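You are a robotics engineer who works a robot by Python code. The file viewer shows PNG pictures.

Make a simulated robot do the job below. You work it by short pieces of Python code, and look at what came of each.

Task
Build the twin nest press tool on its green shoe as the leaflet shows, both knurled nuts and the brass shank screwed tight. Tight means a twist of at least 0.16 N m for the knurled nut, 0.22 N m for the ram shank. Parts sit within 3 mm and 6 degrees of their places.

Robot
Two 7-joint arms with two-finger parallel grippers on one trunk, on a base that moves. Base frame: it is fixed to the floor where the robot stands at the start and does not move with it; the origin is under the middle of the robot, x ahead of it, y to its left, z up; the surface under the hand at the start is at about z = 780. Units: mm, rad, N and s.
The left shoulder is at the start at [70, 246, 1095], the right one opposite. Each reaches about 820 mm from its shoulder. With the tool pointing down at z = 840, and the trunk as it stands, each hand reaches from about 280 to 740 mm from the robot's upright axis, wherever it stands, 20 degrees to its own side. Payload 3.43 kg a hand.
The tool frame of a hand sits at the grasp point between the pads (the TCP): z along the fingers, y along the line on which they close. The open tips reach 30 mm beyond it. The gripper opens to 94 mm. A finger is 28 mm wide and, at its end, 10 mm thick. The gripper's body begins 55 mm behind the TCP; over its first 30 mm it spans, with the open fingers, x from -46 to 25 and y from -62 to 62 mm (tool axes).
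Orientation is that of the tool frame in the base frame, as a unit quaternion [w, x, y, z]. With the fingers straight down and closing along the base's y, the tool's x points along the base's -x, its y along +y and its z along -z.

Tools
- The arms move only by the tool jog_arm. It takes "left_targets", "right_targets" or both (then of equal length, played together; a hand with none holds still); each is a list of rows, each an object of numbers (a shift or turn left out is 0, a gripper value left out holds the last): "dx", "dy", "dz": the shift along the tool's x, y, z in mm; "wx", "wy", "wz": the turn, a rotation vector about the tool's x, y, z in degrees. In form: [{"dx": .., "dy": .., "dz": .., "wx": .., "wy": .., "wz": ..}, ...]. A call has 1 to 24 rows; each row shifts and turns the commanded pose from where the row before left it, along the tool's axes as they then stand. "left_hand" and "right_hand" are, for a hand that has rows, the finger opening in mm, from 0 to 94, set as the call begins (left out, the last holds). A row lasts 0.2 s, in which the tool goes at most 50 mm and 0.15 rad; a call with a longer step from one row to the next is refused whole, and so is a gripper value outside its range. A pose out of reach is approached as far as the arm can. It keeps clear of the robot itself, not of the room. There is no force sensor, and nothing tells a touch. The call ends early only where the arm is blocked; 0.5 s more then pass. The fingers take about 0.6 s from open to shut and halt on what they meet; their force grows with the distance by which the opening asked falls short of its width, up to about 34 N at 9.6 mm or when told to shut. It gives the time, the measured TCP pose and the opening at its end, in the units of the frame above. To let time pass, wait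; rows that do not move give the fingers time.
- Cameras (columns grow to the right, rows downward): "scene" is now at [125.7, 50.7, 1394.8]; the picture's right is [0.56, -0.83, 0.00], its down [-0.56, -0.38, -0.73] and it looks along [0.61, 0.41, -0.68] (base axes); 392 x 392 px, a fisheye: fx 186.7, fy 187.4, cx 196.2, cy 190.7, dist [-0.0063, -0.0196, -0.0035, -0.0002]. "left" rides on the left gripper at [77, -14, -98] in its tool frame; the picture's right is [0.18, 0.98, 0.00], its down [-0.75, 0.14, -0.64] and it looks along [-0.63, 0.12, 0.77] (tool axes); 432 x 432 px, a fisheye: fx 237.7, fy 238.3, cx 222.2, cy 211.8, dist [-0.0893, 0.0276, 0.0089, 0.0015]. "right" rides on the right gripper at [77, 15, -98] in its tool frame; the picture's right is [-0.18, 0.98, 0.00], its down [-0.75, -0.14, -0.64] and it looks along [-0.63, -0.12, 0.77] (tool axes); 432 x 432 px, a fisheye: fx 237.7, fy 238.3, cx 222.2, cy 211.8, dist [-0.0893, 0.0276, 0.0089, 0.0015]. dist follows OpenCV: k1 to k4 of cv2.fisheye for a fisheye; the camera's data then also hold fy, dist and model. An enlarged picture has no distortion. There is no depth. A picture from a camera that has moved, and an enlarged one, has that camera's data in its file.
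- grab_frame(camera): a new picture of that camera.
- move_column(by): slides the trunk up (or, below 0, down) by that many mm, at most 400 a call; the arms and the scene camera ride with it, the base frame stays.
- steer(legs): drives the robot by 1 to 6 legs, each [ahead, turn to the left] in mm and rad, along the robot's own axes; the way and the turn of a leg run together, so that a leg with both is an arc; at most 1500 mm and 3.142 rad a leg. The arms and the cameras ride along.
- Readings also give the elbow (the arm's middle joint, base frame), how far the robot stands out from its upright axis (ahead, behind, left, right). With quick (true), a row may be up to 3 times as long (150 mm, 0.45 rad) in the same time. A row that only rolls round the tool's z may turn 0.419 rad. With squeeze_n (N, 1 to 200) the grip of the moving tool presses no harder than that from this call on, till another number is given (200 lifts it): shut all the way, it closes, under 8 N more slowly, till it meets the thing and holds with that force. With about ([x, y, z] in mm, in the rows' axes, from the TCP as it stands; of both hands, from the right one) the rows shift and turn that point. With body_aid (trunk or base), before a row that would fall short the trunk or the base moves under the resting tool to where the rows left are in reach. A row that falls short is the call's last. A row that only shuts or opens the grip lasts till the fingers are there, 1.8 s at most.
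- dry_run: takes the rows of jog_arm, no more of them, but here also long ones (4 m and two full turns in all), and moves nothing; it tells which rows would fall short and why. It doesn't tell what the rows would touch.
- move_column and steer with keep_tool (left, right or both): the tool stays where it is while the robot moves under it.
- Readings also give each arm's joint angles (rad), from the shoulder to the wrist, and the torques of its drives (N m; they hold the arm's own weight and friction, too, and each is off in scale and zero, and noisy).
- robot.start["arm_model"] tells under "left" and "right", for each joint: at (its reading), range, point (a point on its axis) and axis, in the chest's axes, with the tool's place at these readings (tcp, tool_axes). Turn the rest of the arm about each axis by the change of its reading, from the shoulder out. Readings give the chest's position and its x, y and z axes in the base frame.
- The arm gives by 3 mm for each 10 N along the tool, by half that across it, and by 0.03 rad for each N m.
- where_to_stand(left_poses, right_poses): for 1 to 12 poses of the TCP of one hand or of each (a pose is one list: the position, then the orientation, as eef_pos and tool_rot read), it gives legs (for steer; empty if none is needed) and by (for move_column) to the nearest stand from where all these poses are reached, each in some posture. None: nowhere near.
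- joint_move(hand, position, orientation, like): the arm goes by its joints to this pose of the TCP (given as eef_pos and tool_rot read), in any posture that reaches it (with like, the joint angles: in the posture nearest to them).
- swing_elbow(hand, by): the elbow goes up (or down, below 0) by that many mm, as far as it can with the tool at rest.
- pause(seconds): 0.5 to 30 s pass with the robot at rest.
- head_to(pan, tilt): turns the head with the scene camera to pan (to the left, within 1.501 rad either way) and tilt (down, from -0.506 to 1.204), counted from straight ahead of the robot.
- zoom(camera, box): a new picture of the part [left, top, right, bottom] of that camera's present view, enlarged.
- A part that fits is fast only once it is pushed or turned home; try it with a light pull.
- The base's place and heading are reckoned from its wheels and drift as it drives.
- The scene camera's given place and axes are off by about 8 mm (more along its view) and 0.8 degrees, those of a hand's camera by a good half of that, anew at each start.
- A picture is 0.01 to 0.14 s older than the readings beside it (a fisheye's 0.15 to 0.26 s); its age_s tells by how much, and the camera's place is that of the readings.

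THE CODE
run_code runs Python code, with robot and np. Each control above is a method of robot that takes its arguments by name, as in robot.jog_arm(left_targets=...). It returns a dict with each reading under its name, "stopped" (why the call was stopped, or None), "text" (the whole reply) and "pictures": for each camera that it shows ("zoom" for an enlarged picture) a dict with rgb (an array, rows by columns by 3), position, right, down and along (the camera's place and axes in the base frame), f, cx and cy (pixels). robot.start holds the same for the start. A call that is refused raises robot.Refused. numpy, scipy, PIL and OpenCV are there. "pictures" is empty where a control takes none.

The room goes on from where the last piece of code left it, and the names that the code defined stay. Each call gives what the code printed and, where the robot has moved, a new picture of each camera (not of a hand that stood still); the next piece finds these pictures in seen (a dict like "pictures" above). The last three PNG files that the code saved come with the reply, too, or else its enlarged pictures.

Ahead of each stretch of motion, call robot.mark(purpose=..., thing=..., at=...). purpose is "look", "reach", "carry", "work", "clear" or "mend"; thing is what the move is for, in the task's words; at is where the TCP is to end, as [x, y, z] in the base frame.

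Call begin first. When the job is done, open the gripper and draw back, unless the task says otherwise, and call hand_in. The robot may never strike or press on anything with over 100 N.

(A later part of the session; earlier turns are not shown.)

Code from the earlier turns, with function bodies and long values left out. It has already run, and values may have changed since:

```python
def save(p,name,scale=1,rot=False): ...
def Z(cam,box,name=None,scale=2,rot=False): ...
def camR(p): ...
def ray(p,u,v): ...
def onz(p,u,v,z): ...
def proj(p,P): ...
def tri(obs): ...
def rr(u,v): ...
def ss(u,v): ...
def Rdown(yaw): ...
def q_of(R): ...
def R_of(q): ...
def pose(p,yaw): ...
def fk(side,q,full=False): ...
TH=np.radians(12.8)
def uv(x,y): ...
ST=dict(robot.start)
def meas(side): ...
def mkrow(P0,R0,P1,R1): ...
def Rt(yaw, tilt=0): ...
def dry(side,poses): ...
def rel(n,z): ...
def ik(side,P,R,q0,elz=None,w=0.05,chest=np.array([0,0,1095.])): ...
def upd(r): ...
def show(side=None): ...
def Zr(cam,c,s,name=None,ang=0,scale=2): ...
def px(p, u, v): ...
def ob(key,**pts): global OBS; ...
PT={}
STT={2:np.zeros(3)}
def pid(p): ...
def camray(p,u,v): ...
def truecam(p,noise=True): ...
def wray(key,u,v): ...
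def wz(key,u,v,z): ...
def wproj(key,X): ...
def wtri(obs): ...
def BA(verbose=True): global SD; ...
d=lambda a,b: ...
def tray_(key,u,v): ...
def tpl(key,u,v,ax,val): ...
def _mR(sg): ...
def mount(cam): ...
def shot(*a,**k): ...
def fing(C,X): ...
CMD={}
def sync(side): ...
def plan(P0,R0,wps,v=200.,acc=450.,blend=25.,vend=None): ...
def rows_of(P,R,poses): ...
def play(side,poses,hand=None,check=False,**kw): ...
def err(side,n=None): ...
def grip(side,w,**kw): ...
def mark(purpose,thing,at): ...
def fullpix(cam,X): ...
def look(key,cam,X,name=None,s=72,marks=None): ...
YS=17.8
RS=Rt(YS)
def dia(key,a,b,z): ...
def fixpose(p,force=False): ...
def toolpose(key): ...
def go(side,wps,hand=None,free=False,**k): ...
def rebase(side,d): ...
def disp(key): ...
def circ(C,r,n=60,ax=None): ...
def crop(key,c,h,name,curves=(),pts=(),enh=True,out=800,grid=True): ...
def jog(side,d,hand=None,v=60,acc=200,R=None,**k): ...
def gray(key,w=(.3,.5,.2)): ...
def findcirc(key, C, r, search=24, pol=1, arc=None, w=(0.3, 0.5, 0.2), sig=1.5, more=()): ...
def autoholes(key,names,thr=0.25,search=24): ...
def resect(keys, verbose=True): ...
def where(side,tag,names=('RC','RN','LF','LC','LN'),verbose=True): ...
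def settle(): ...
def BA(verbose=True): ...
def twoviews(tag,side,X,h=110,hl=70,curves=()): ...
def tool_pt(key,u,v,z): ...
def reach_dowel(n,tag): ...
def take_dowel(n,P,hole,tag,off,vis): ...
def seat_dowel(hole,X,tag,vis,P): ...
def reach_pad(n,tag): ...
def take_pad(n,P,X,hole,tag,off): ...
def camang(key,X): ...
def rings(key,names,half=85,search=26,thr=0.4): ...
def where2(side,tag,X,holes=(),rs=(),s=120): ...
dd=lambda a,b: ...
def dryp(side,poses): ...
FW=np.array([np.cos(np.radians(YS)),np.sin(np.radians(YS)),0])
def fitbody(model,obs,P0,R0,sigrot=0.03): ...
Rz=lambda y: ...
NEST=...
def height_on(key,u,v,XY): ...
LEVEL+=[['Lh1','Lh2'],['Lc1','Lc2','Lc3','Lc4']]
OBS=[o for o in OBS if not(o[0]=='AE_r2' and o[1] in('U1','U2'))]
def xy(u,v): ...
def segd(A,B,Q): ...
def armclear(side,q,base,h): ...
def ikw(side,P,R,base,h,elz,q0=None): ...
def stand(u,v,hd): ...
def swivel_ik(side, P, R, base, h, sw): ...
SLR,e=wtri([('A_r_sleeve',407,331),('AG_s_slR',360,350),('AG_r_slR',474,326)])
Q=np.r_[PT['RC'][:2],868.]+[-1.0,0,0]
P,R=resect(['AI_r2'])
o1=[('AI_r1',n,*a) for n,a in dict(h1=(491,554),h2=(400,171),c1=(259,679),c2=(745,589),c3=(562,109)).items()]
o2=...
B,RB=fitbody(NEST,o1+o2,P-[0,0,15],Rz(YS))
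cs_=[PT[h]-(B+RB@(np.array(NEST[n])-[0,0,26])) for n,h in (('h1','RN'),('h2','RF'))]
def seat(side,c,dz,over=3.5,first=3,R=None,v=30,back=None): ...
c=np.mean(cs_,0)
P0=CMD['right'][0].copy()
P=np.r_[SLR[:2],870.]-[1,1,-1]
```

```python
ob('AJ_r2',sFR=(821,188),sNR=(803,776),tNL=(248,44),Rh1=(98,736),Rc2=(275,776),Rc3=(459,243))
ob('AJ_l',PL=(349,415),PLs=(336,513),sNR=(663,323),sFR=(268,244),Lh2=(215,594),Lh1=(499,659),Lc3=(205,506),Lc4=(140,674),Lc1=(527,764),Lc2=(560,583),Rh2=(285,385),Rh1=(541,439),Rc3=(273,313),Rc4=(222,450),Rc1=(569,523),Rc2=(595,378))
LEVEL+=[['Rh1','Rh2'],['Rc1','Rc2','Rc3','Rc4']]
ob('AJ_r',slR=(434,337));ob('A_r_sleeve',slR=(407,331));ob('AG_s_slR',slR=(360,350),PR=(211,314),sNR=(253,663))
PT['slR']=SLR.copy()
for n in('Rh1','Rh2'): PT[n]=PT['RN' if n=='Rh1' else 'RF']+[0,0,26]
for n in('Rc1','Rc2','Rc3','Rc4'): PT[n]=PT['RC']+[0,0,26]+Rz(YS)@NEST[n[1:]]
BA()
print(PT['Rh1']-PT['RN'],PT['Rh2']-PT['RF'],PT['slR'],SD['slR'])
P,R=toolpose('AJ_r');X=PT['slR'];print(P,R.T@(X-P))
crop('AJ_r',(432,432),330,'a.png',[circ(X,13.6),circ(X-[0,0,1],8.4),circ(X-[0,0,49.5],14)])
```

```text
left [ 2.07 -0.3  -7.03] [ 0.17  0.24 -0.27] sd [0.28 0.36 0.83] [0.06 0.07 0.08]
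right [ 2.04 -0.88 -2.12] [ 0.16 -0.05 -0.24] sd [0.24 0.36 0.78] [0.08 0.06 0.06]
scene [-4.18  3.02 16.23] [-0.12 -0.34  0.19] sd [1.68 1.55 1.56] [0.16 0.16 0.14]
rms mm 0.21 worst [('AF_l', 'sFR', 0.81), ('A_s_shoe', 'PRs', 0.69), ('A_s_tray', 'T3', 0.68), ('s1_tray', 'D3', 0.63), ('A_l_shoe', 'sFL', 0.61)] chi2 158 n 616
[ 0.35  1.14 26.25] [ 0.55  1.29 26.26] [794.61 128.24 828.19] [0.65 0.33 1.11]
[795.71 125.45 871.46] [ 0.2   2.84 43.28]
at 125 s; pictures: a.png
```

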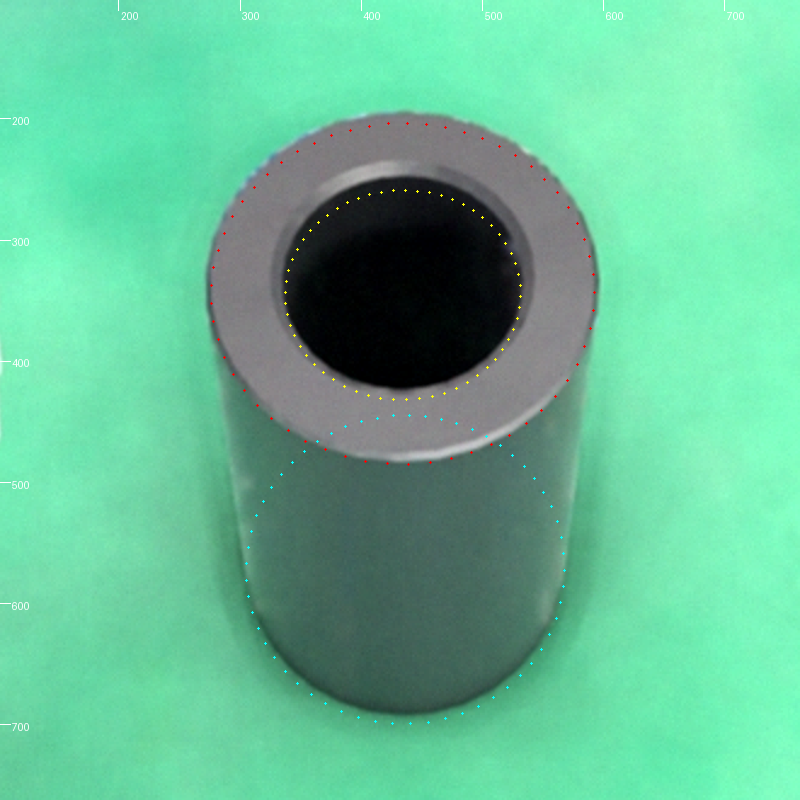

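```python
X=np.r_[PT['slR'][:2],828.5]
s,v=findcirc('AJ_r',X-[0,0,1],8.5,25,pol=1);X=wz('AJ_r',*(wproj('AJ_r',X)+s),828.5);print(s,v,X,R.T@(X-P))
OBS=[o for o in OBS if o[1]!='slR']
jog('right',np.r_[X[:2],849.5]-P,v=60);grip('right',0)
look('AK_g','right',X-[0,0,20],None,110)
P0=CMD['right'][0].copy()
Q=np.r_[PT['PR'][:2],1009.]
mark('carry','black sleeve',np.r_[Q[:2],877])
go('right',[(np.r_[P0[:2],1022],None,30),(np.r_[Q[:2],1020],RS,12),(Q,RS)],v=170)
settle()
look('AK_r','right',PT['PR']+[0,0,15],'a.png',110)
look('AK_l','left',PT['PR']+[0,0,10],'b.png',72)
look('AK_r2','right',[PT['Rh1'],PT['Rh2'],PT['sNR']],'c.png',110)
```

```text
[-0.75 -9.  ] 0.7918784140895769 [795.47 128.42 828.5 ] [-0.67  2.75 42.97]
right rows 4 at [796.3 128.6 849.7] meas-cmd [ 2.12 -1.65  0.66] rot [0.23 0.04 0.03] w 59.6 t 126.0
right rows None at [797.9 128.8 849.9] meas-cmd [ 3.72 -1.45  0.86] rot [ 0.19  0.26 -0.19] w 27.3 t 126.8
right rows 10 at [ 735.8  196.6 1010.1] meas-cmd [ 2.18 -0.46  1.1 ] rot [ 0.21  0.15 -0.19] w 27.2 t 129.3
at 130 s; pictures: scene, right, a.png, b.png, c.png
```

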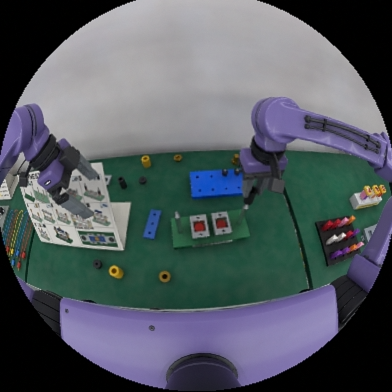

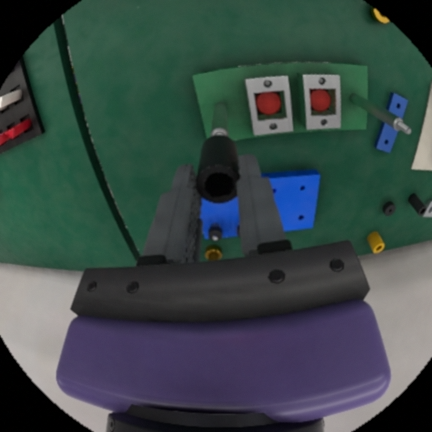

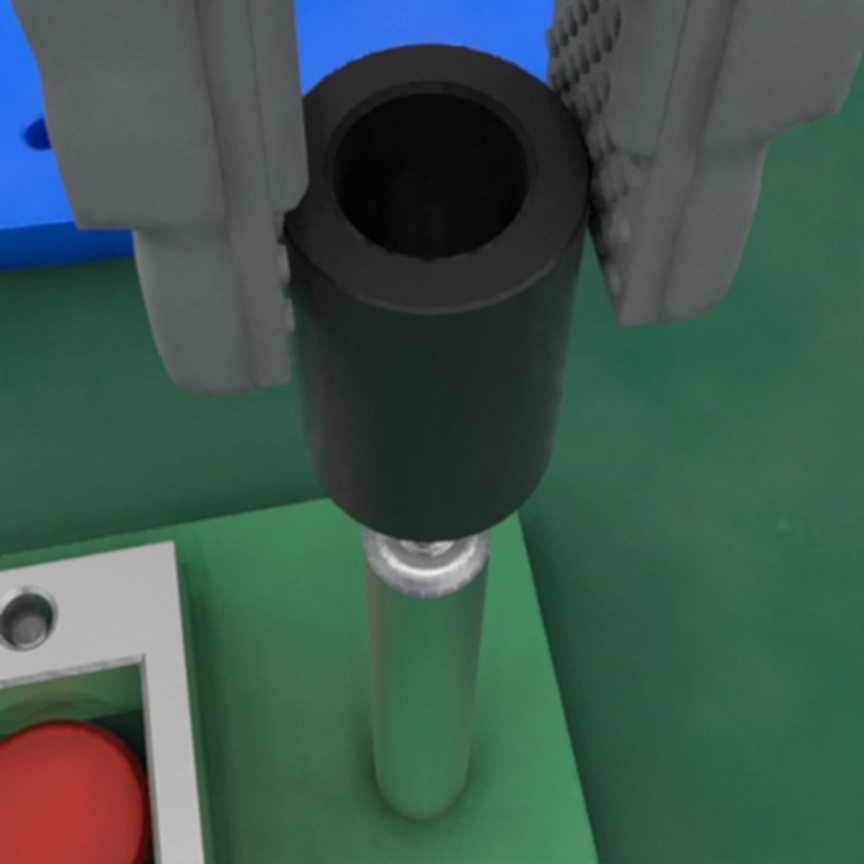

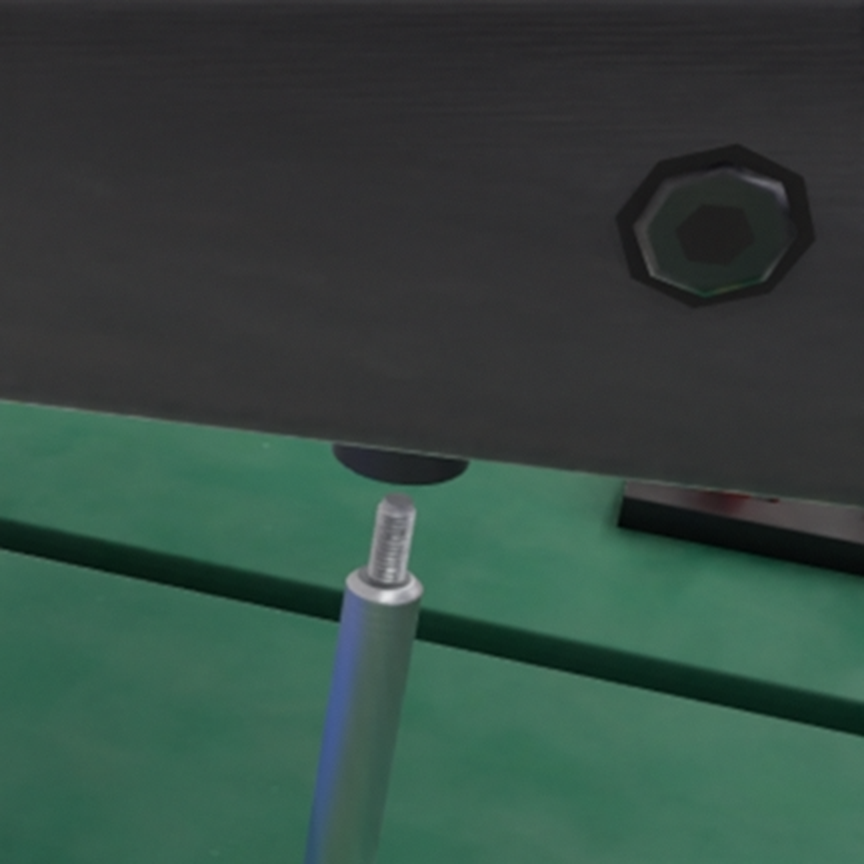

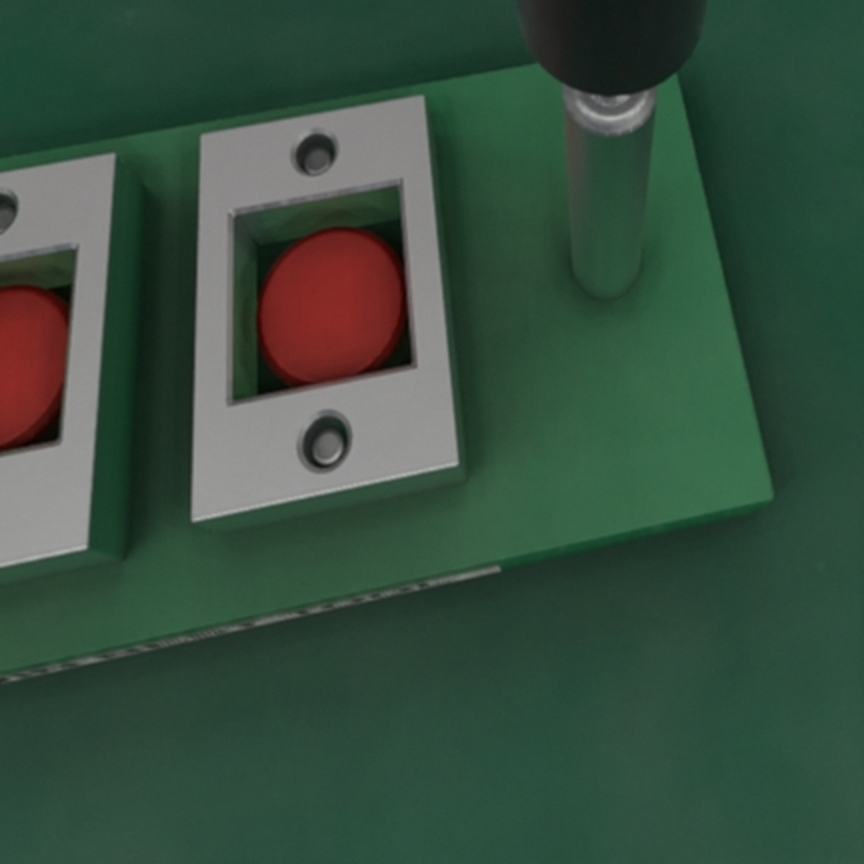

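```python
ob('AK_r2',Rh1=(325,440),Rh2=(315,152),Rc1=(191,520),Rc2=(458,464),Rc3=(425,96),Rc4=(201,134),sNR=(774,496),Lc3=(115,153),Lc2=(87,549))
ob('AK_r',PLs_=(0,0));OBS.pop()
a=camang('AK_r',PT['PRs']);P,R=resect(['AK_r2'])
s,v=findcirc('AK_r',PT['PRs'],8,20,pol=-1,arc=(a-80,a+80));print('post',s,v);ob('AK_r',PRs=tuple(wproj('AK_r',PT['PRs'])+s))
P,R=resect(['AK_r2'])
ob('AK_l',PR=(396,502),PRs=(384,588));resect(['AK_l'],False)
Xt=P+R@[0,0,21.3];Xb=P+R@[0,0,70.8]
s,v=findcirc('AK_r',Xt-[0,0,1],8.5,35,pol=1);Xt=wz('AK_r',*(wproj('AK_r',Xt)+s),Xt[2]);print('top',s,v,R.T@(Xt-P))
s,v=findcirc('AK_r',Xb,14,35,pol=1,arc=(a-75,a+75));Xb=wz('AK_r',*(wproj('AK_r',Xb)+s),Xb[2]);print('bottom',s,v,R.T@(Xb-P))
print('post-bottom',PT['PR']-Xb,'post-top',PT['PR']-Xt)
crop('AK_r',(432,360),330,'a.png',[circ(Xt,13.6),circ(Xb,14),circ(PT['PRs'],8)])
crop('AK_l',(400,500),120,'b.png',[circ(Xb,14),circ(PT['PRs'],8),circ(PT['PR'],3)])
```

```text
resect right [ 735.39  198.02 1010.39] n 9 chi2 30.0 true-cmd [1.77 0.96 1.39]
post [-1.75 -3.  ] 0.45813777020830165
resect right [ 735.2   197.82 1010.3 ] n 10 chi2 33.3 true-cmd [1.58 0.76 1.3 ]
top [3.   1.25] 0.7216865969696065 [ 0.18 -0.23 21.3 ]
bottom [7.5 3. ] 0.5962324481753302 [ 0.5  -0.75 70.8 ]
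post-bottom [-1.26 -0.18 -9.71] post-top [ -1.46  -0.57 -59.21]
at 130 s; pictures: a.png, b.png
```

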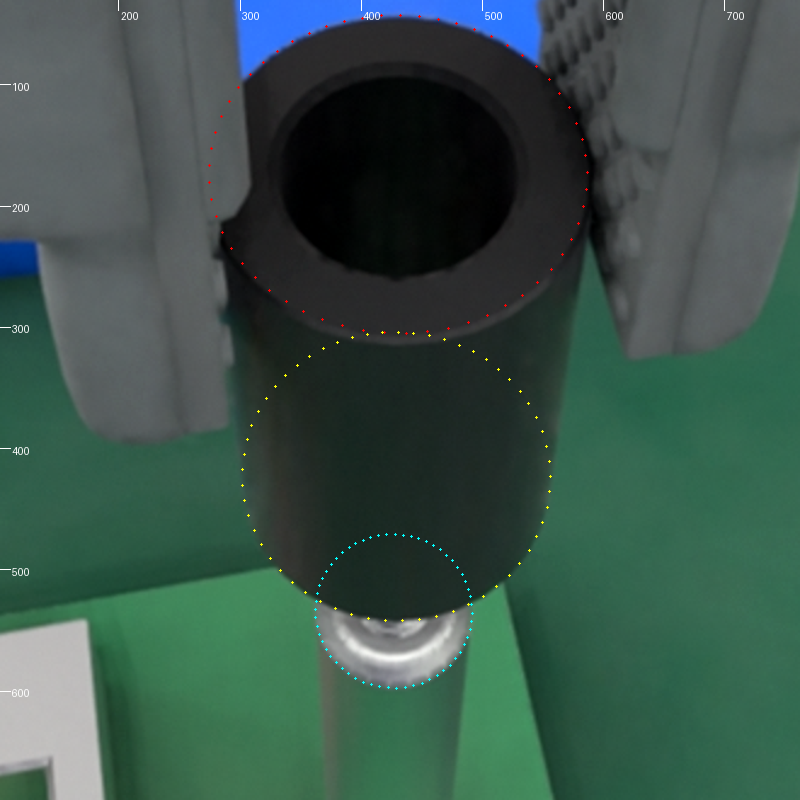

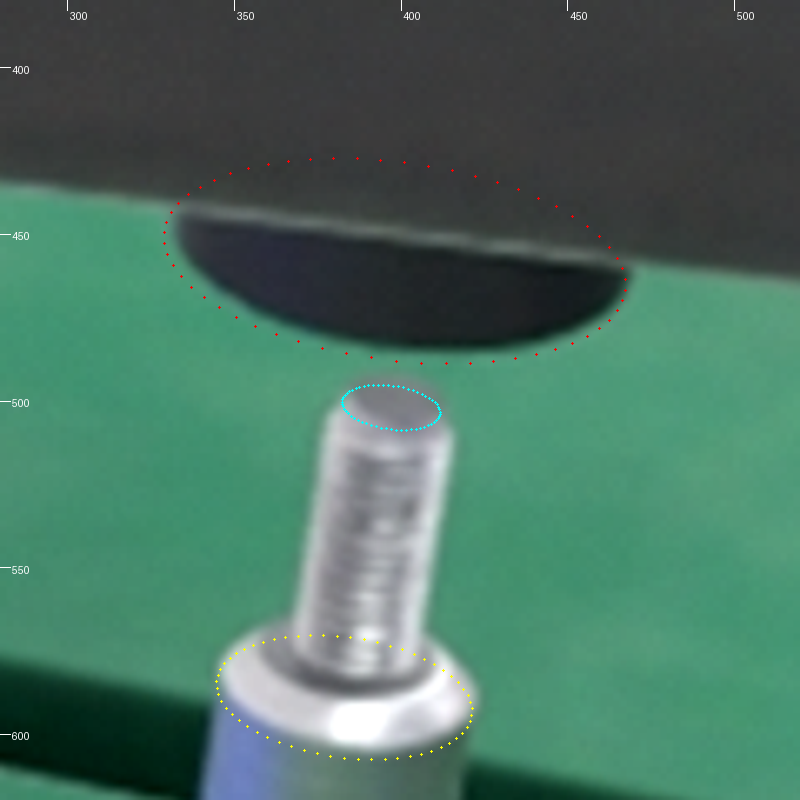

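```python
c=np.array([-1.2,-0.3]);P0=CMD['right'][0].copy()
mark('carry','black sleeve',np.r_[PT['PR'][:2],878])
go('right',[(P0+[c[0],c[1],-8],RS,4),(P0+[c[0],c[1],878-P[2]],RS)],v=65,acc=150)
settle();print(ST['right_joint torques'])
look('AL_r','right',np.r_[PT['PR'][:2],850],'a.png',130)
look('AL_l','left',np.r_[PT['PR'][:2],880],'b.png',90)
look('AL_r2','right',[PT['Rh1'],PT['Rh2']],'c.png',130)
```

```text
right rows 13 at [733.8 197.  877.9] meas-cmd [1.38 0.24 1.2 ] rot [ 0.11  0.02 -0.08] w 27.2 t 132.8
[11.01, -3.07, 8.33, -1.57, 0.57, 0.36, 0.16]
at 133 s; pictures: scene, right, a.png, b.png, c.png
```

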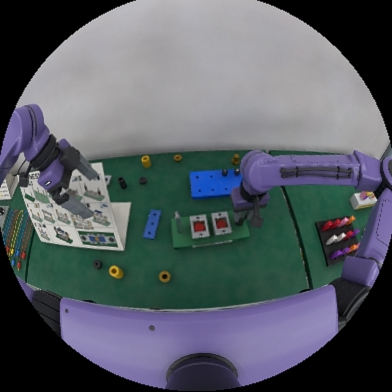

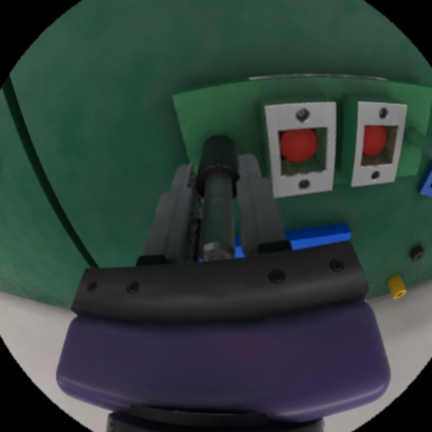

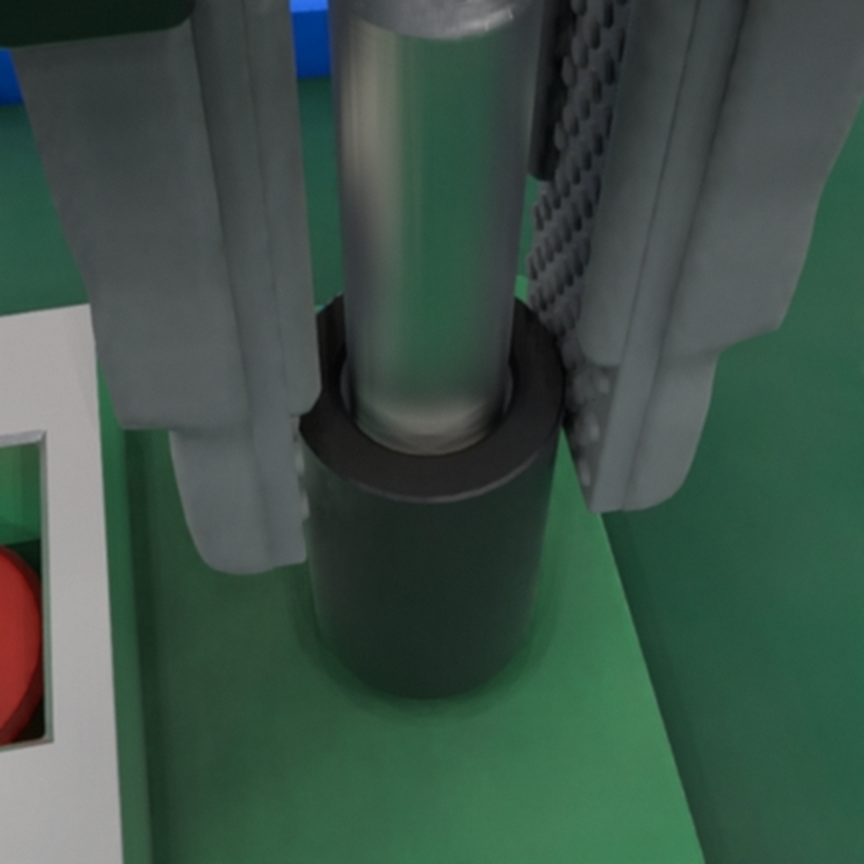

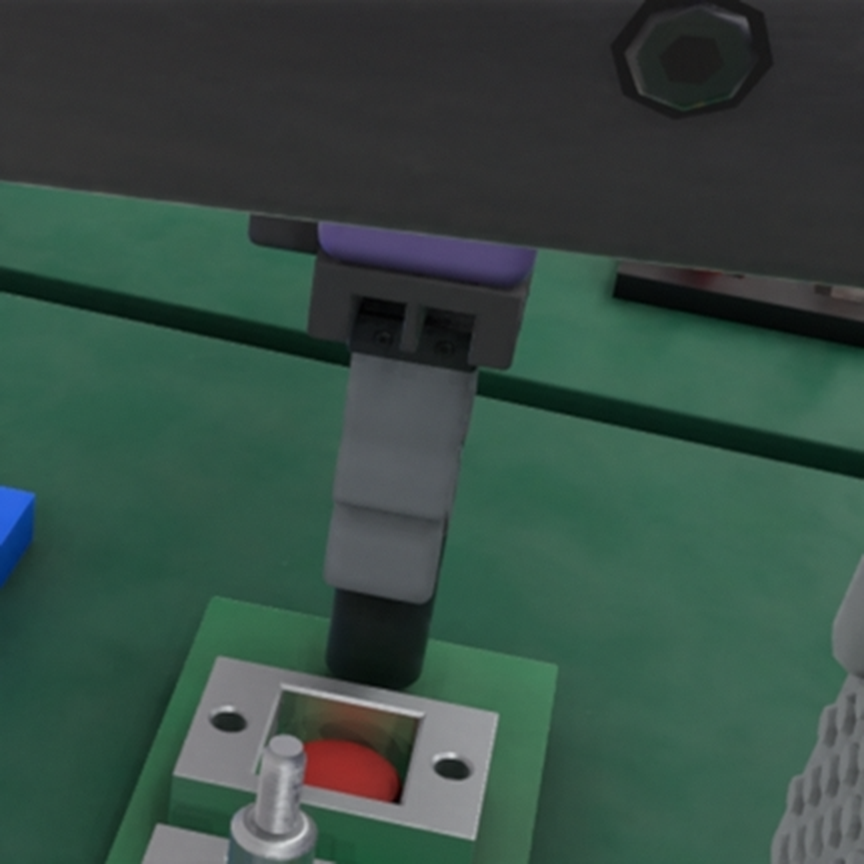

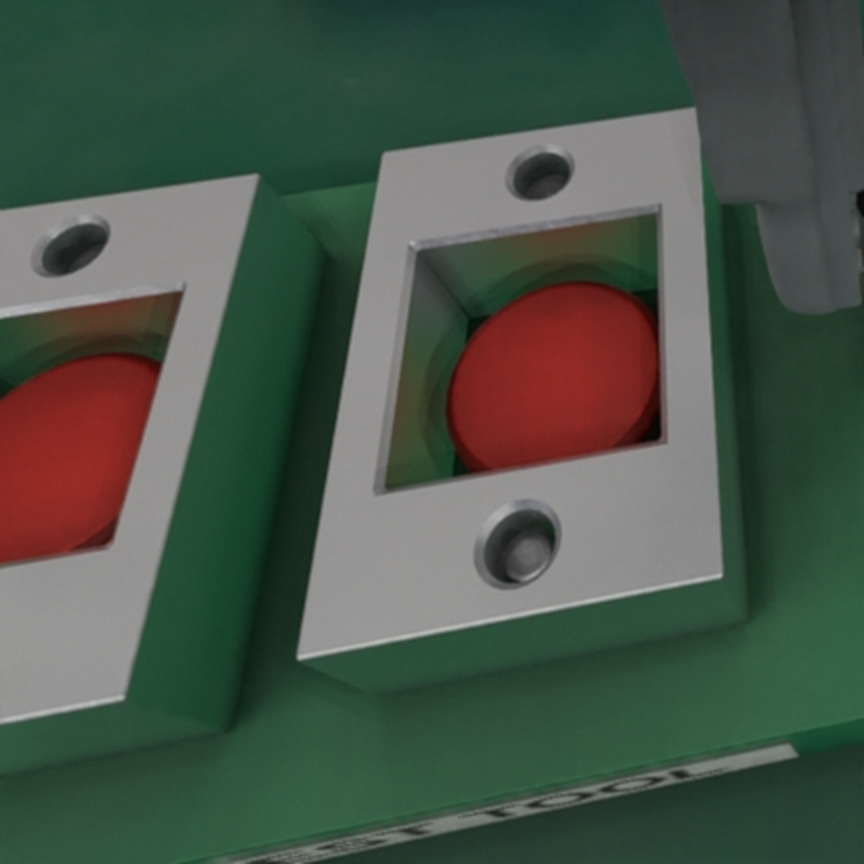

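```python
mark('clear','black sleeve',[733,197,900])
grip('right',48)
BASE=np.array([317.5,259.6,0.225])
def relw(p,base=None):
    b=BASE if base is None else base;return Rz(np.degrees(b[2]))@np.array(p,float)+[b[0],b[1],0]
P0=CMD['right'][0].copy();PO=relw((330,-330,985));RO=Rt(np.degrees(BASE[2])+93,20)
mark('clear','black sleeve',PO)
go('right',[(np.r_[P0[:2],975],RS,25),(PO,RO)],hand=94,v=200)
show()
look('AM_s','scene',np.r_[PT['PR'][:2],850],'a.png',65)
look('AM_r','right',np.r_[PT['RC'][:2],860],'b.png',130)
```

```text
right rows None at [733.4 197.6 877.4] meas-cmd [0.98 0.84 0.7 ] rot [ 0.1   0.13 -0.08] w 48.0 t 133.9
right rows 17 at [714.   13.6 984.1] meas-cmd [ 1.19  2.06 -0.9 ] rot [ 0.03  0.2  -0.18] w 93.8 t 137.9
left [ 608.1  560.2 1091.2] yaw -67.21 tilt 15.01 roll 0.04 w 94.0 q [ 2.81  1.28  0.87  2.25 -0.3  -1.88  0.12] elb [320.6, 792.5, 1190.3]
right [714.   13.6 984.1] yaw 105.71 tilt 20.08 roll 0.19 w 93.8 q [ 2.25  1.79  1.17  2.3  -0.48 -2.08 -0.3 ] elb [482.0, -253.2, 1065.3]
t 137.9 base [319.6, 259.8, 0.225] chest [316.2, 259.1, 1095.6]
at 138 s; pictures: scene, right, a.png, b.png
```

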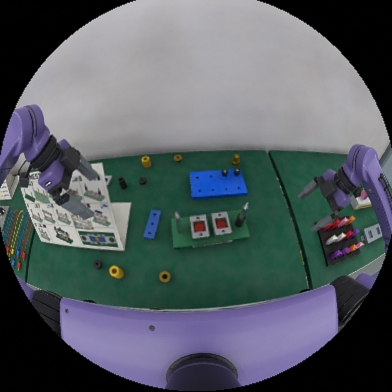

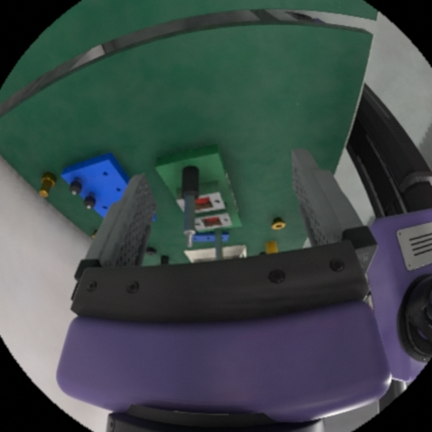

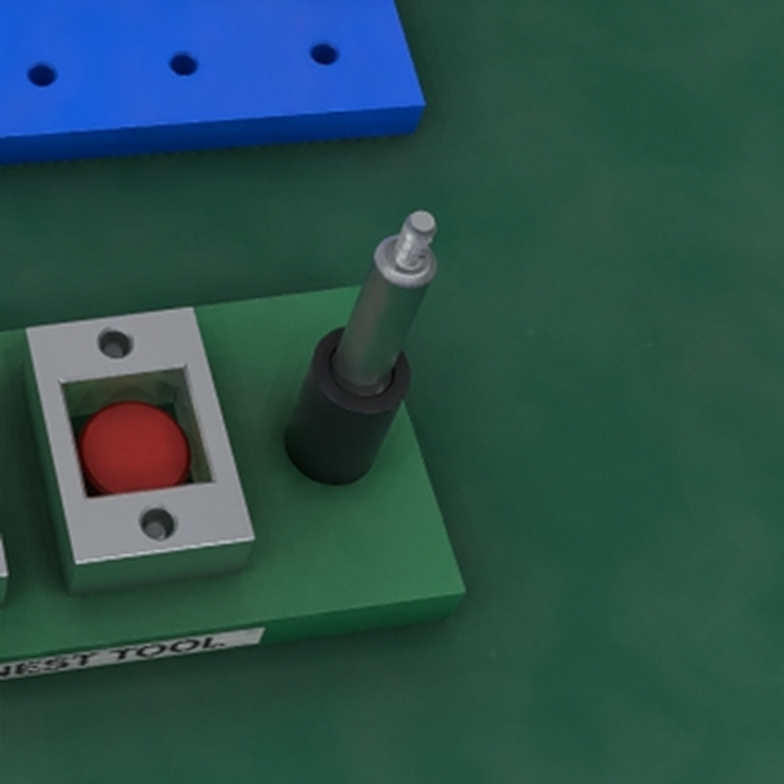

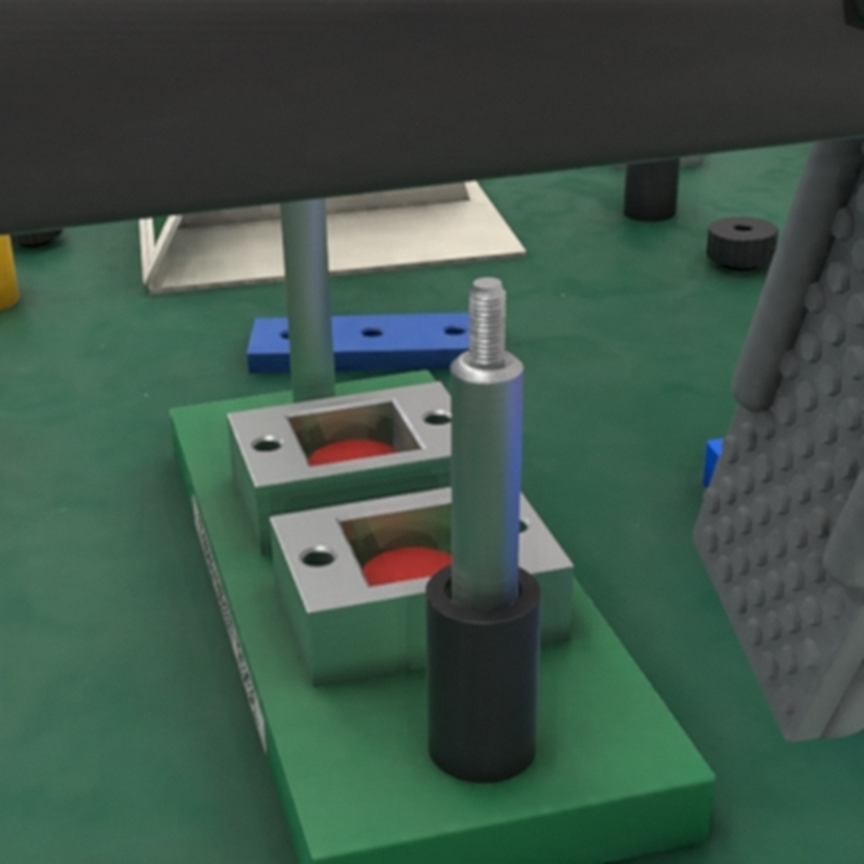

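```python
ob('AM_s',PR=(421,223),Rh2=(115,344),Rh1=(157,522),Rc4=(27,328),Rc3=(193,308),Rc2=(254,539),Rc1=(71,564),sNR=(465,591),T4=(324,54),T3=(184,63),T2=(42,74),tNR=(425,103))
ob('AM_r',PR=(487,284),Rh1=(317,555),Lh1=(267,442),Lh2=(439,417),Rc1=(270,517),Rc2=(306,612),Rc3=(572,565),Lc1=(227,413),Lc2=(254,487),sFR=(714,777),sNL=(169,409))
ob('AL_r2',Rh1=(518,544),Rh2=(541,172),Rc1=(298,659),Rc2=(723,575),Rc4=(383,153),Rc3=(695,108),Lh2=(71,245),Lc3=(257,174),Lc2=(125,697))
BA();print(PT['Rh1']-PT['RN'],PT['Rh2']-PT['RF'],PT['Lh1']-PT['LN'],PT['Lh2']-PT['LF'],PT['PL'],PT['PR'])
shot('AM_s_near','scene',(132,272),90,'a.png');shot('AM_l_near','left',(152,66),110,'b.png');shot('AM_s_strap','scene',(152,222),65,'c.png')
shot('AM_l_strap','left',(244,106),72);shot('AM_s_far','scene',(162,166),65);shot('AM_s_shank','scene',(234,166),65);shot('AM_r_shank','right',(62,188),72)
```

```text
left [ 2.11 -0.21 -7.26] [ 0.17  0.22 -0.25] sd [0.26 0.34 0.71] [0.06 0.06 0.08]
right [ 2.01 -0.94 -2.46] [ 0.13 -0.04 -0.21] sd [0.23 0.32 0.6 ] [0.06 0.06 0.05]
scene [-3.73  2.61 15.66] [-0.16 -0.38  0.19] sd [1.49 1.37 1.34] [0.14 0.14 0.12]
rms mm 0.23 worst [('AM_s', 'Rc1', 0.99), ('A_s_shoe', 'PRs', 0.76), ('AF_l', 'sFR', 0.75), ('A_s_tray', 'T3', 0.65), ('AM_s', 'tNR', 0.63)] chi2 191 n 698
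[ 0.18  0.99 26.04] [ 0.2   0.89 26.03] [-0.12 -0.17 26.21] [-0.01 -0.17 26.14] [673.78 383.53 930.01] [733.44 197.05 929.98]
at 138 s; pictures: a.png, b.png, c.png
```

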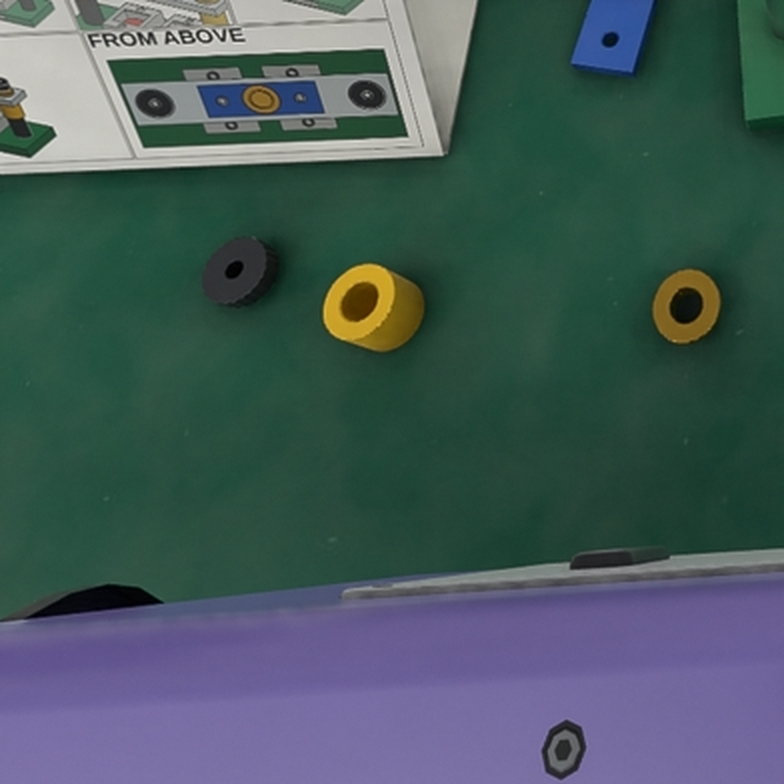

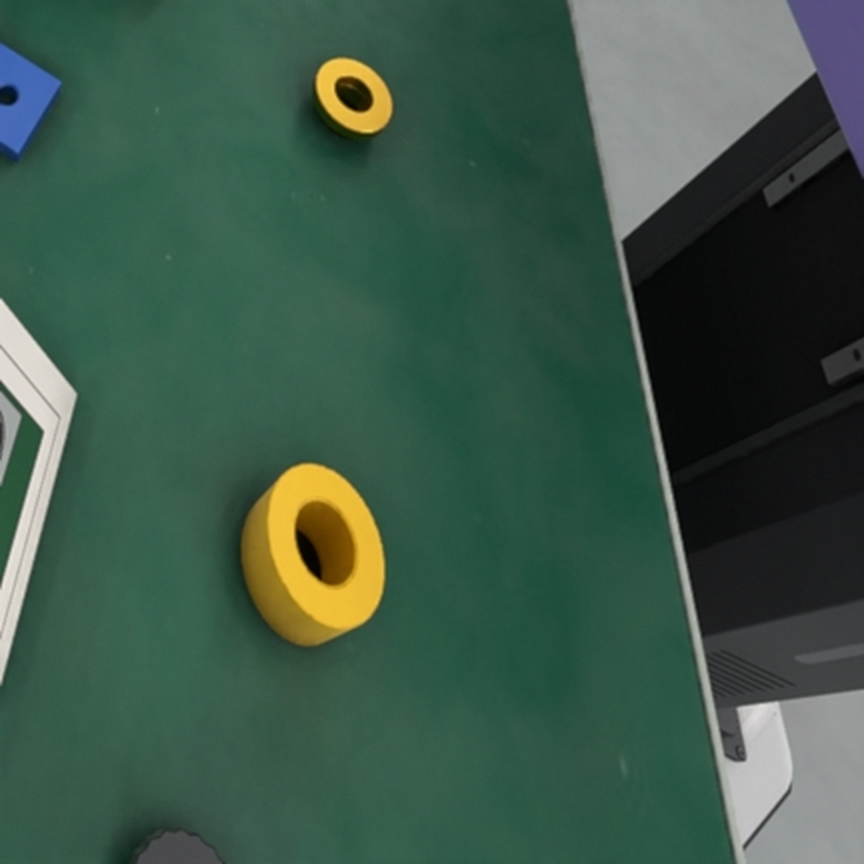

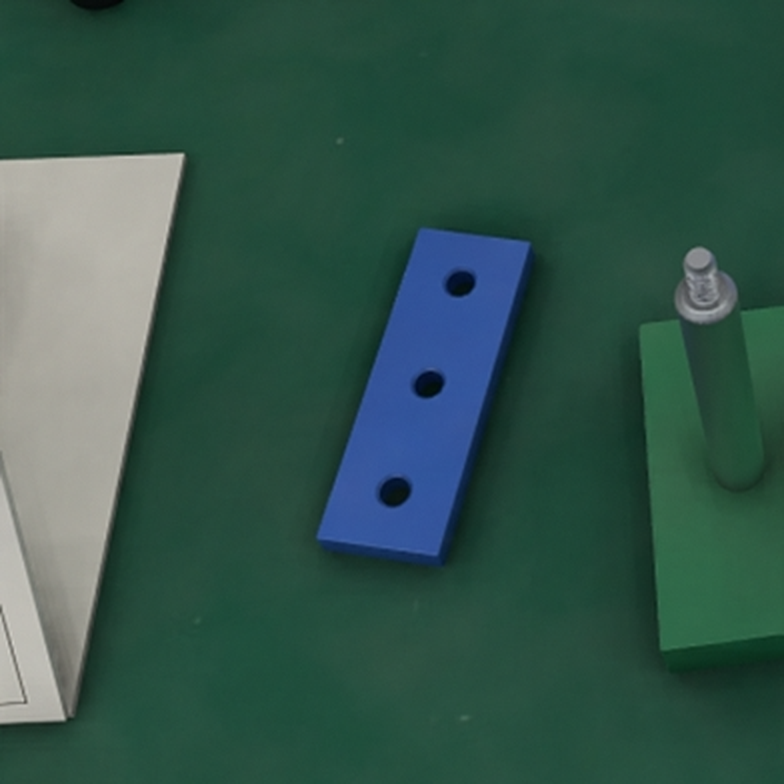

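```python
YN,e=wtri([('AM_s_near',360,301),('AM_l_near',326,543)]);print('yellowN',YN,e)
BN,e=wtri([('AM_s_near',686,305),('AM_l_near',354,94)]);print('bushN',BN,e)
NN=wz('AM_s_near',234,270,795);print('nutN',NN)
print('leaflet foot',wtri([('AM_s_near',447,155),('AM_l_near',77,395)]))
print('edge',uv(*wz('AM_l_near',570,0,778.5)[:2]),uv(*wz('AM_l_near',730,864,778.5)[:2]))
for n,a,b in [('s1',(394,491),None),('s2',(428,383),(372,330)),('s3',(460,283),(455,329))]:
    print(n,wz('AM_s_strap',*a,788.5),None if b is None else wtri([('AM_s_strap',*a),('AM_r',*b)]))
print('rear foot',uv(*wz('AM_s_strap',185,153,780)[:2]))
sync('left')
yb=np.degrees(BASE[2])
def dryrel(side,pts):
    return dryp(side,[(relw(p),Rt(yb+y)) for p,y in pts])
# poses as they would lie from the forward stand, with the trunk 160 mm higher (so 160 lower here)
for nm,pts in [('PL',[((300,150,900),-60),((266,123,850),-60),((266,123,718),-60)]),('PR',[((330,100,900),-60),((349,-54,860),-60),((349,-54,750),-60)]),
   ('plate place',[((330,100,900),-60),((308,35,800),-65),((308,35,760),-65)]),('sleeveL',[((384,415,1000),-65),((384,415,690),-65)])]:
    print(nm,dryrel('left',pts))
```

```text
yellowN [491.43 555.44 817.68] [0.3 0.3]
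bushN [519.75 400.2  798.56] [0.24 0.24]
nutN [495.24 638.55 795.  ]
leaflet foot (array([572.9 , 559.24, 781.57]), array([0.03, 0.03]))
edge [481.39 162.91] [483.2  446.74]
s1 [652.66 487.55 788.5 ] None
s2 [688.77 488.47 788.5 ] (array([688.88, 488.35, 789.4 ]), array([0.46, 0.46]))
s3 [724.51 489.21 788.5 ] (array([725.09, 489.39, 788.67]), array([0.61, 0.61]))
rear foot [875.2  417.61]
PL left hand would fall short: row 1, 2, 3 (row 1: joint 4 at its end (1 is at the shoulder); short by 54.0 mm and 0.105 rad; another posture of the arm reaches the last pose; with body_aid the robot looks for a place from which the rows are in reach)
PR every row is in reach
plate place every row is in reach
sleeveL every row is in reach
at 138 s; pictures: scene
```

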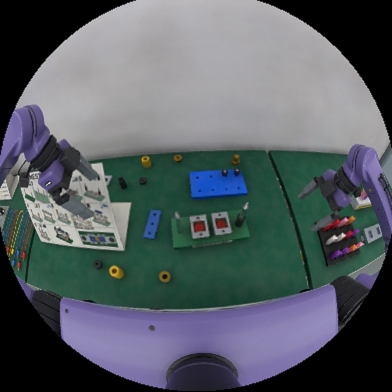

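```python
shot('AM_l_col','left',(60,70),110,'a.png');shot('AM_r_col','right',(378,140),108,'b.png')
L1=robot.grab_frame(camera='left')['pictures']['left'];save(L1,'c.png',2,True)
```

```text
at 138 s; pictures: a.png, b.png, c.png
```

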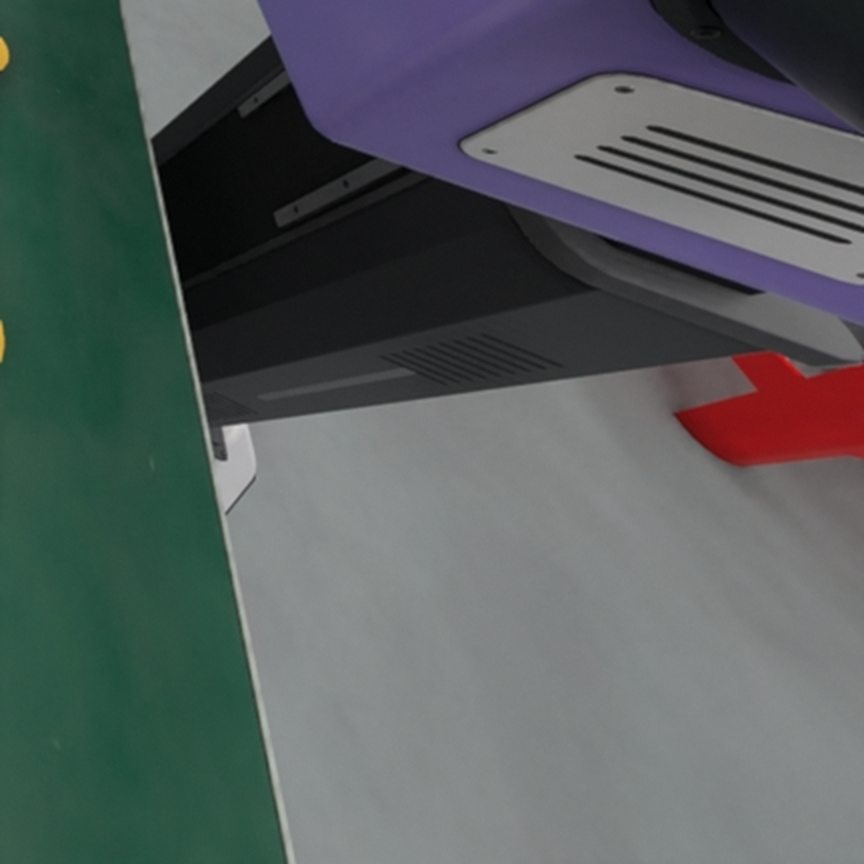

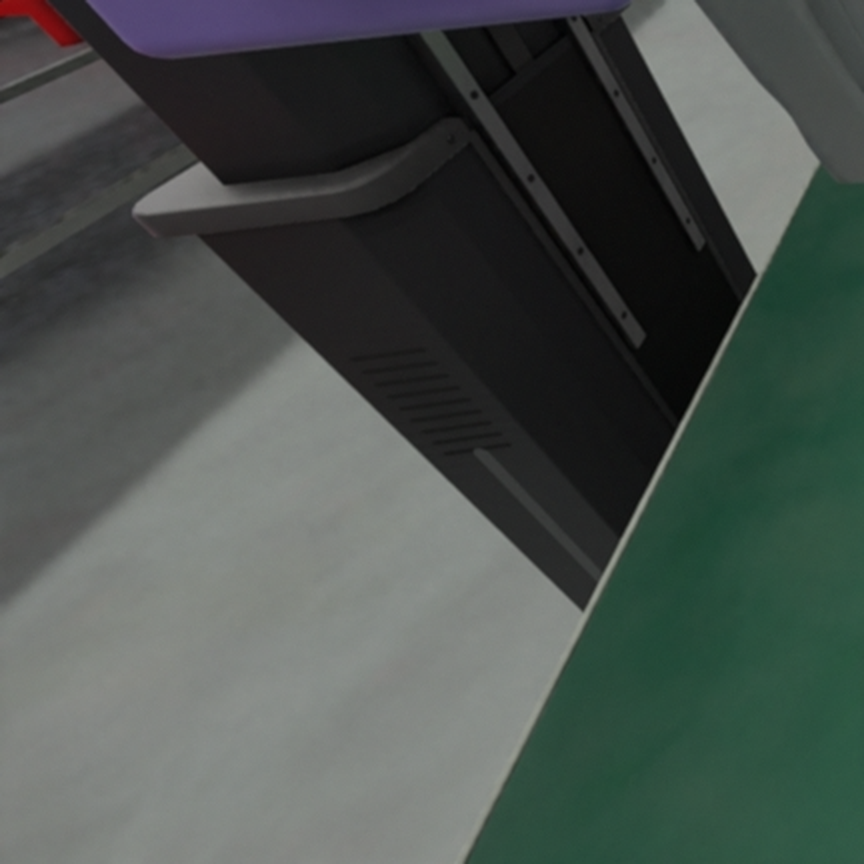

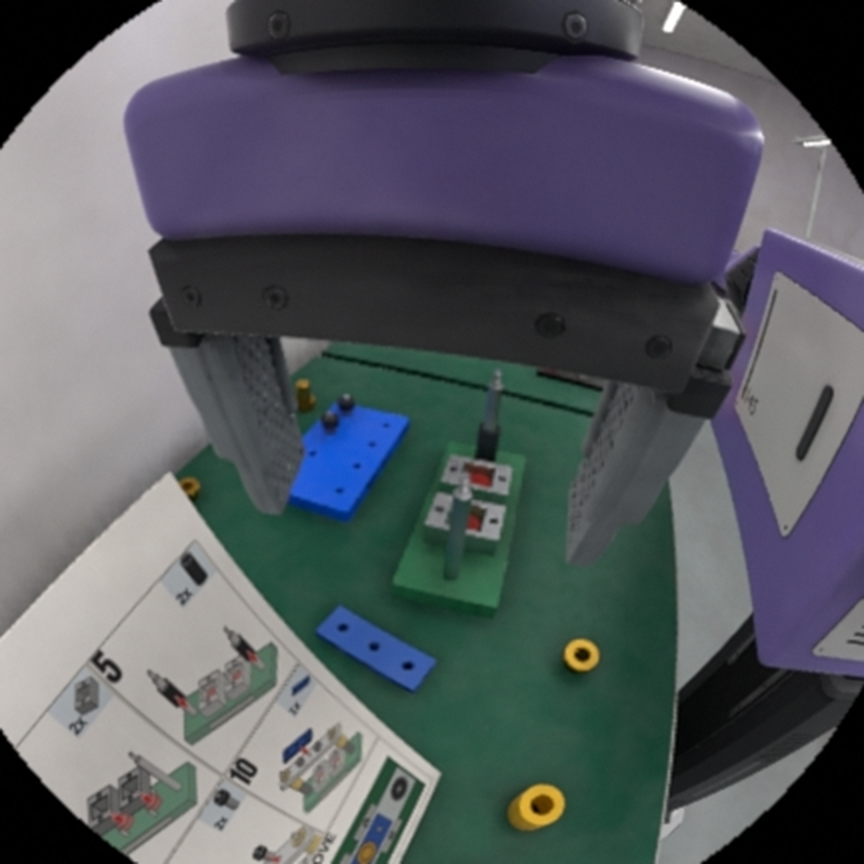

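```python
torel=lambda X:Rz(np.degrees(BASE[2])).T@(np.array(X)-[BASE[0],BASE[1],0])
for a,b in (((243,112),(641,342)),((281,221),(700,247))):
    X,e=wtri([('AM_l_col',*a),('AM_r_col',*b)]);print('rail',torel(X),e)
def az(key,u,v):
    o,d=wray(key,u,v);o=torel(o);d=Rz(np.degrees(BASE[2])).T@d;return o[:2],d[:2]/np.linalg.norm(d[:2])
for nm,k,a in (('L far edge','AM_l_col',(200,97)),('L rear edge','AM_l_col',(400,398)),('L facet1','AM_l_col',(350,278)),('L facet2','AM_l_col',(400,335)),('R far edge','AM_r_col',(700,170)),('R rear edge','AM_r_col',(400,430)),('R facet1','AM_r_col',(480,260)),('R facet2','AM_r_col',(420,300))):
    o,d=az(k,*a);print(nm,o,d,'x at y=0,+-60,+-100:',[np.round(o[0]+d[0]*(y-o[1])/d[1]) for y in (-130,-100,-60,0,60,100,130)])
```

```text
rail [-58.74 -46.12 631.26] [1.4 1.4]
rail [-59.94  44.2  630.4 ] [1.17 1.17]
L far edge [319.09 330.62] [-0.67 -0.74] x at y=0,+-60,+-100: [np.float64(-98.0), np.float64(-71.0), np.float64(-35.0), np.float64(20.0), np.float64(74.0), np.float64(110.0), np.float64(137.0)]
L rear edge [319.09 330.62] [-0.9  -0.43] x at y=0,+-60,+-100: [np.float64(-659.0), np.float64(-595.0), np.float64(-510.0), np.float64(-383.0), np.float64(-255.0), np.float64(-171.0), np.float64(-107.0)]
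L facet1 [319.09 330.62] [-0.85 -0.53] x at y=0,+-60,+-100: [np.float64(-414.0), np.float64(-366.0), np.float64(-302.0), np.float64(-207.0), np.float64(-111.0), np.float64(-48.0), np.float64(-0.0)]
L facet2 [319.09 330.62] [-0.88 -0.48] x at y=0,+-60,+-100: [np.float64(-533.0), np.float64(-477.0), np.float64(-403.0), np.float64(-292.0), np.float64(-181.0), np.float64(-107.0), np.float64(-52.0)]
R far edge [ 320.63 -437.6 ] [-0.59  0.81] x at y=0,+-60,+-100: [np.float64(97.0), np.float64(75.0), np.float64(46.0), np.float64(2.0), np.float64(-41.0), np.float64(-70.0), np.float64(-92.0)]
R rear edge [ 320.63 -437.6 ] [-0.82  0.57] x at y=0,+-60,+-100: [np.float64(-123.0), np.float64(-166.0), np.float64(-224.0), np.float64(-310.0), np.float64(-397.0), np.float64(-454.0), np.float64(-498.0)]
R facet1 [ 320.63 -437.6 ] [-0.74  0.67] x at y=0,+-60,+-100: [np.float64(-21.0), np.float64(-55.0), np.float64(-99.0), np.float64(-166.0), np.float64(-233.0), np.float64(-277.0), np.float64(-311.0)]
R facet2 [ 320.63 -437.6 ] [-0.78  0.63] x at y=0,+-60,+-100: [np.float64(-61.0), np.float64(-98.0), np.float64(-147.0), np.float64(-222.0), np.float64(-296.0), np.float64(-346.0), np.float64(-383.0)]
at 138 s; pictures: none, as the robot has not moved
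```

```python
print(uv(*BASE[:2]))
mark('reach','black sleeve behind the leaflet',[827,658,850])
r=upd(robot.move_column(by=160.))
r=upd(robot.steer(legs=[[0.,0.77],[68.,0.],[36.,-1.03]]))
STAND=3;settle();show()
print(uv(*ST['robot x, y, heading'][:2]),np.degrees(ST['robot x, y, heading'][2]-TH),ST['trunk travel left (down, up)'])
```

```text
[367.12 182.81]
left [ 741.6  546.7 1249.7] yaw -82.24 tilt 15.14 roll -0.05 w 94.0 q [ 2.81  1.28  0.88  2.24 -0.29 -1.88  0.12] elb [525.1, 841.9, 1348.7]
right [ 702.8   -8.1 1143.5] yaw 90.76 tilt 20.11 roll 0.11 w 93.8 q [ 2.23  1.79  1.2   2.3  -0.47 -2.08 -0.3 ] elb [411.3, -205.0, 1222.4]
t 146.7 base [382.3, 331.2, -0.034] chest [382.6, 331.4, 1254.0]
[446.18 238.27] -14.748056503444799 [-834.0, 6.0]
at 147 s; pictures: scene, right, left
```

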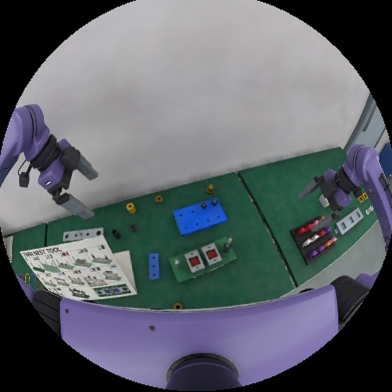

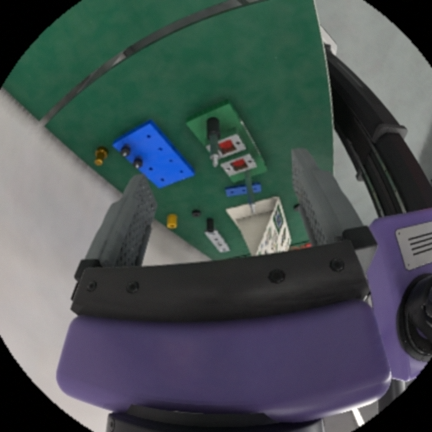

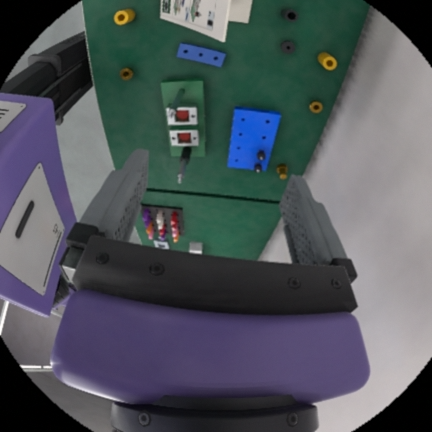

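```python
BASE=np.array(ST['robot x, y, heading'],float);STT[3]=np.zeros(3)
shot('BA_s_shoe','scene',(203,258),72,'a.png');shot('BA_r_shoe','right',(228,152),100,'b.png');shot('BA_l_shoe','left',(183,128),100,'c.png')
```

```text
at 147 s; pictures: a.png, b.png, c.png
```

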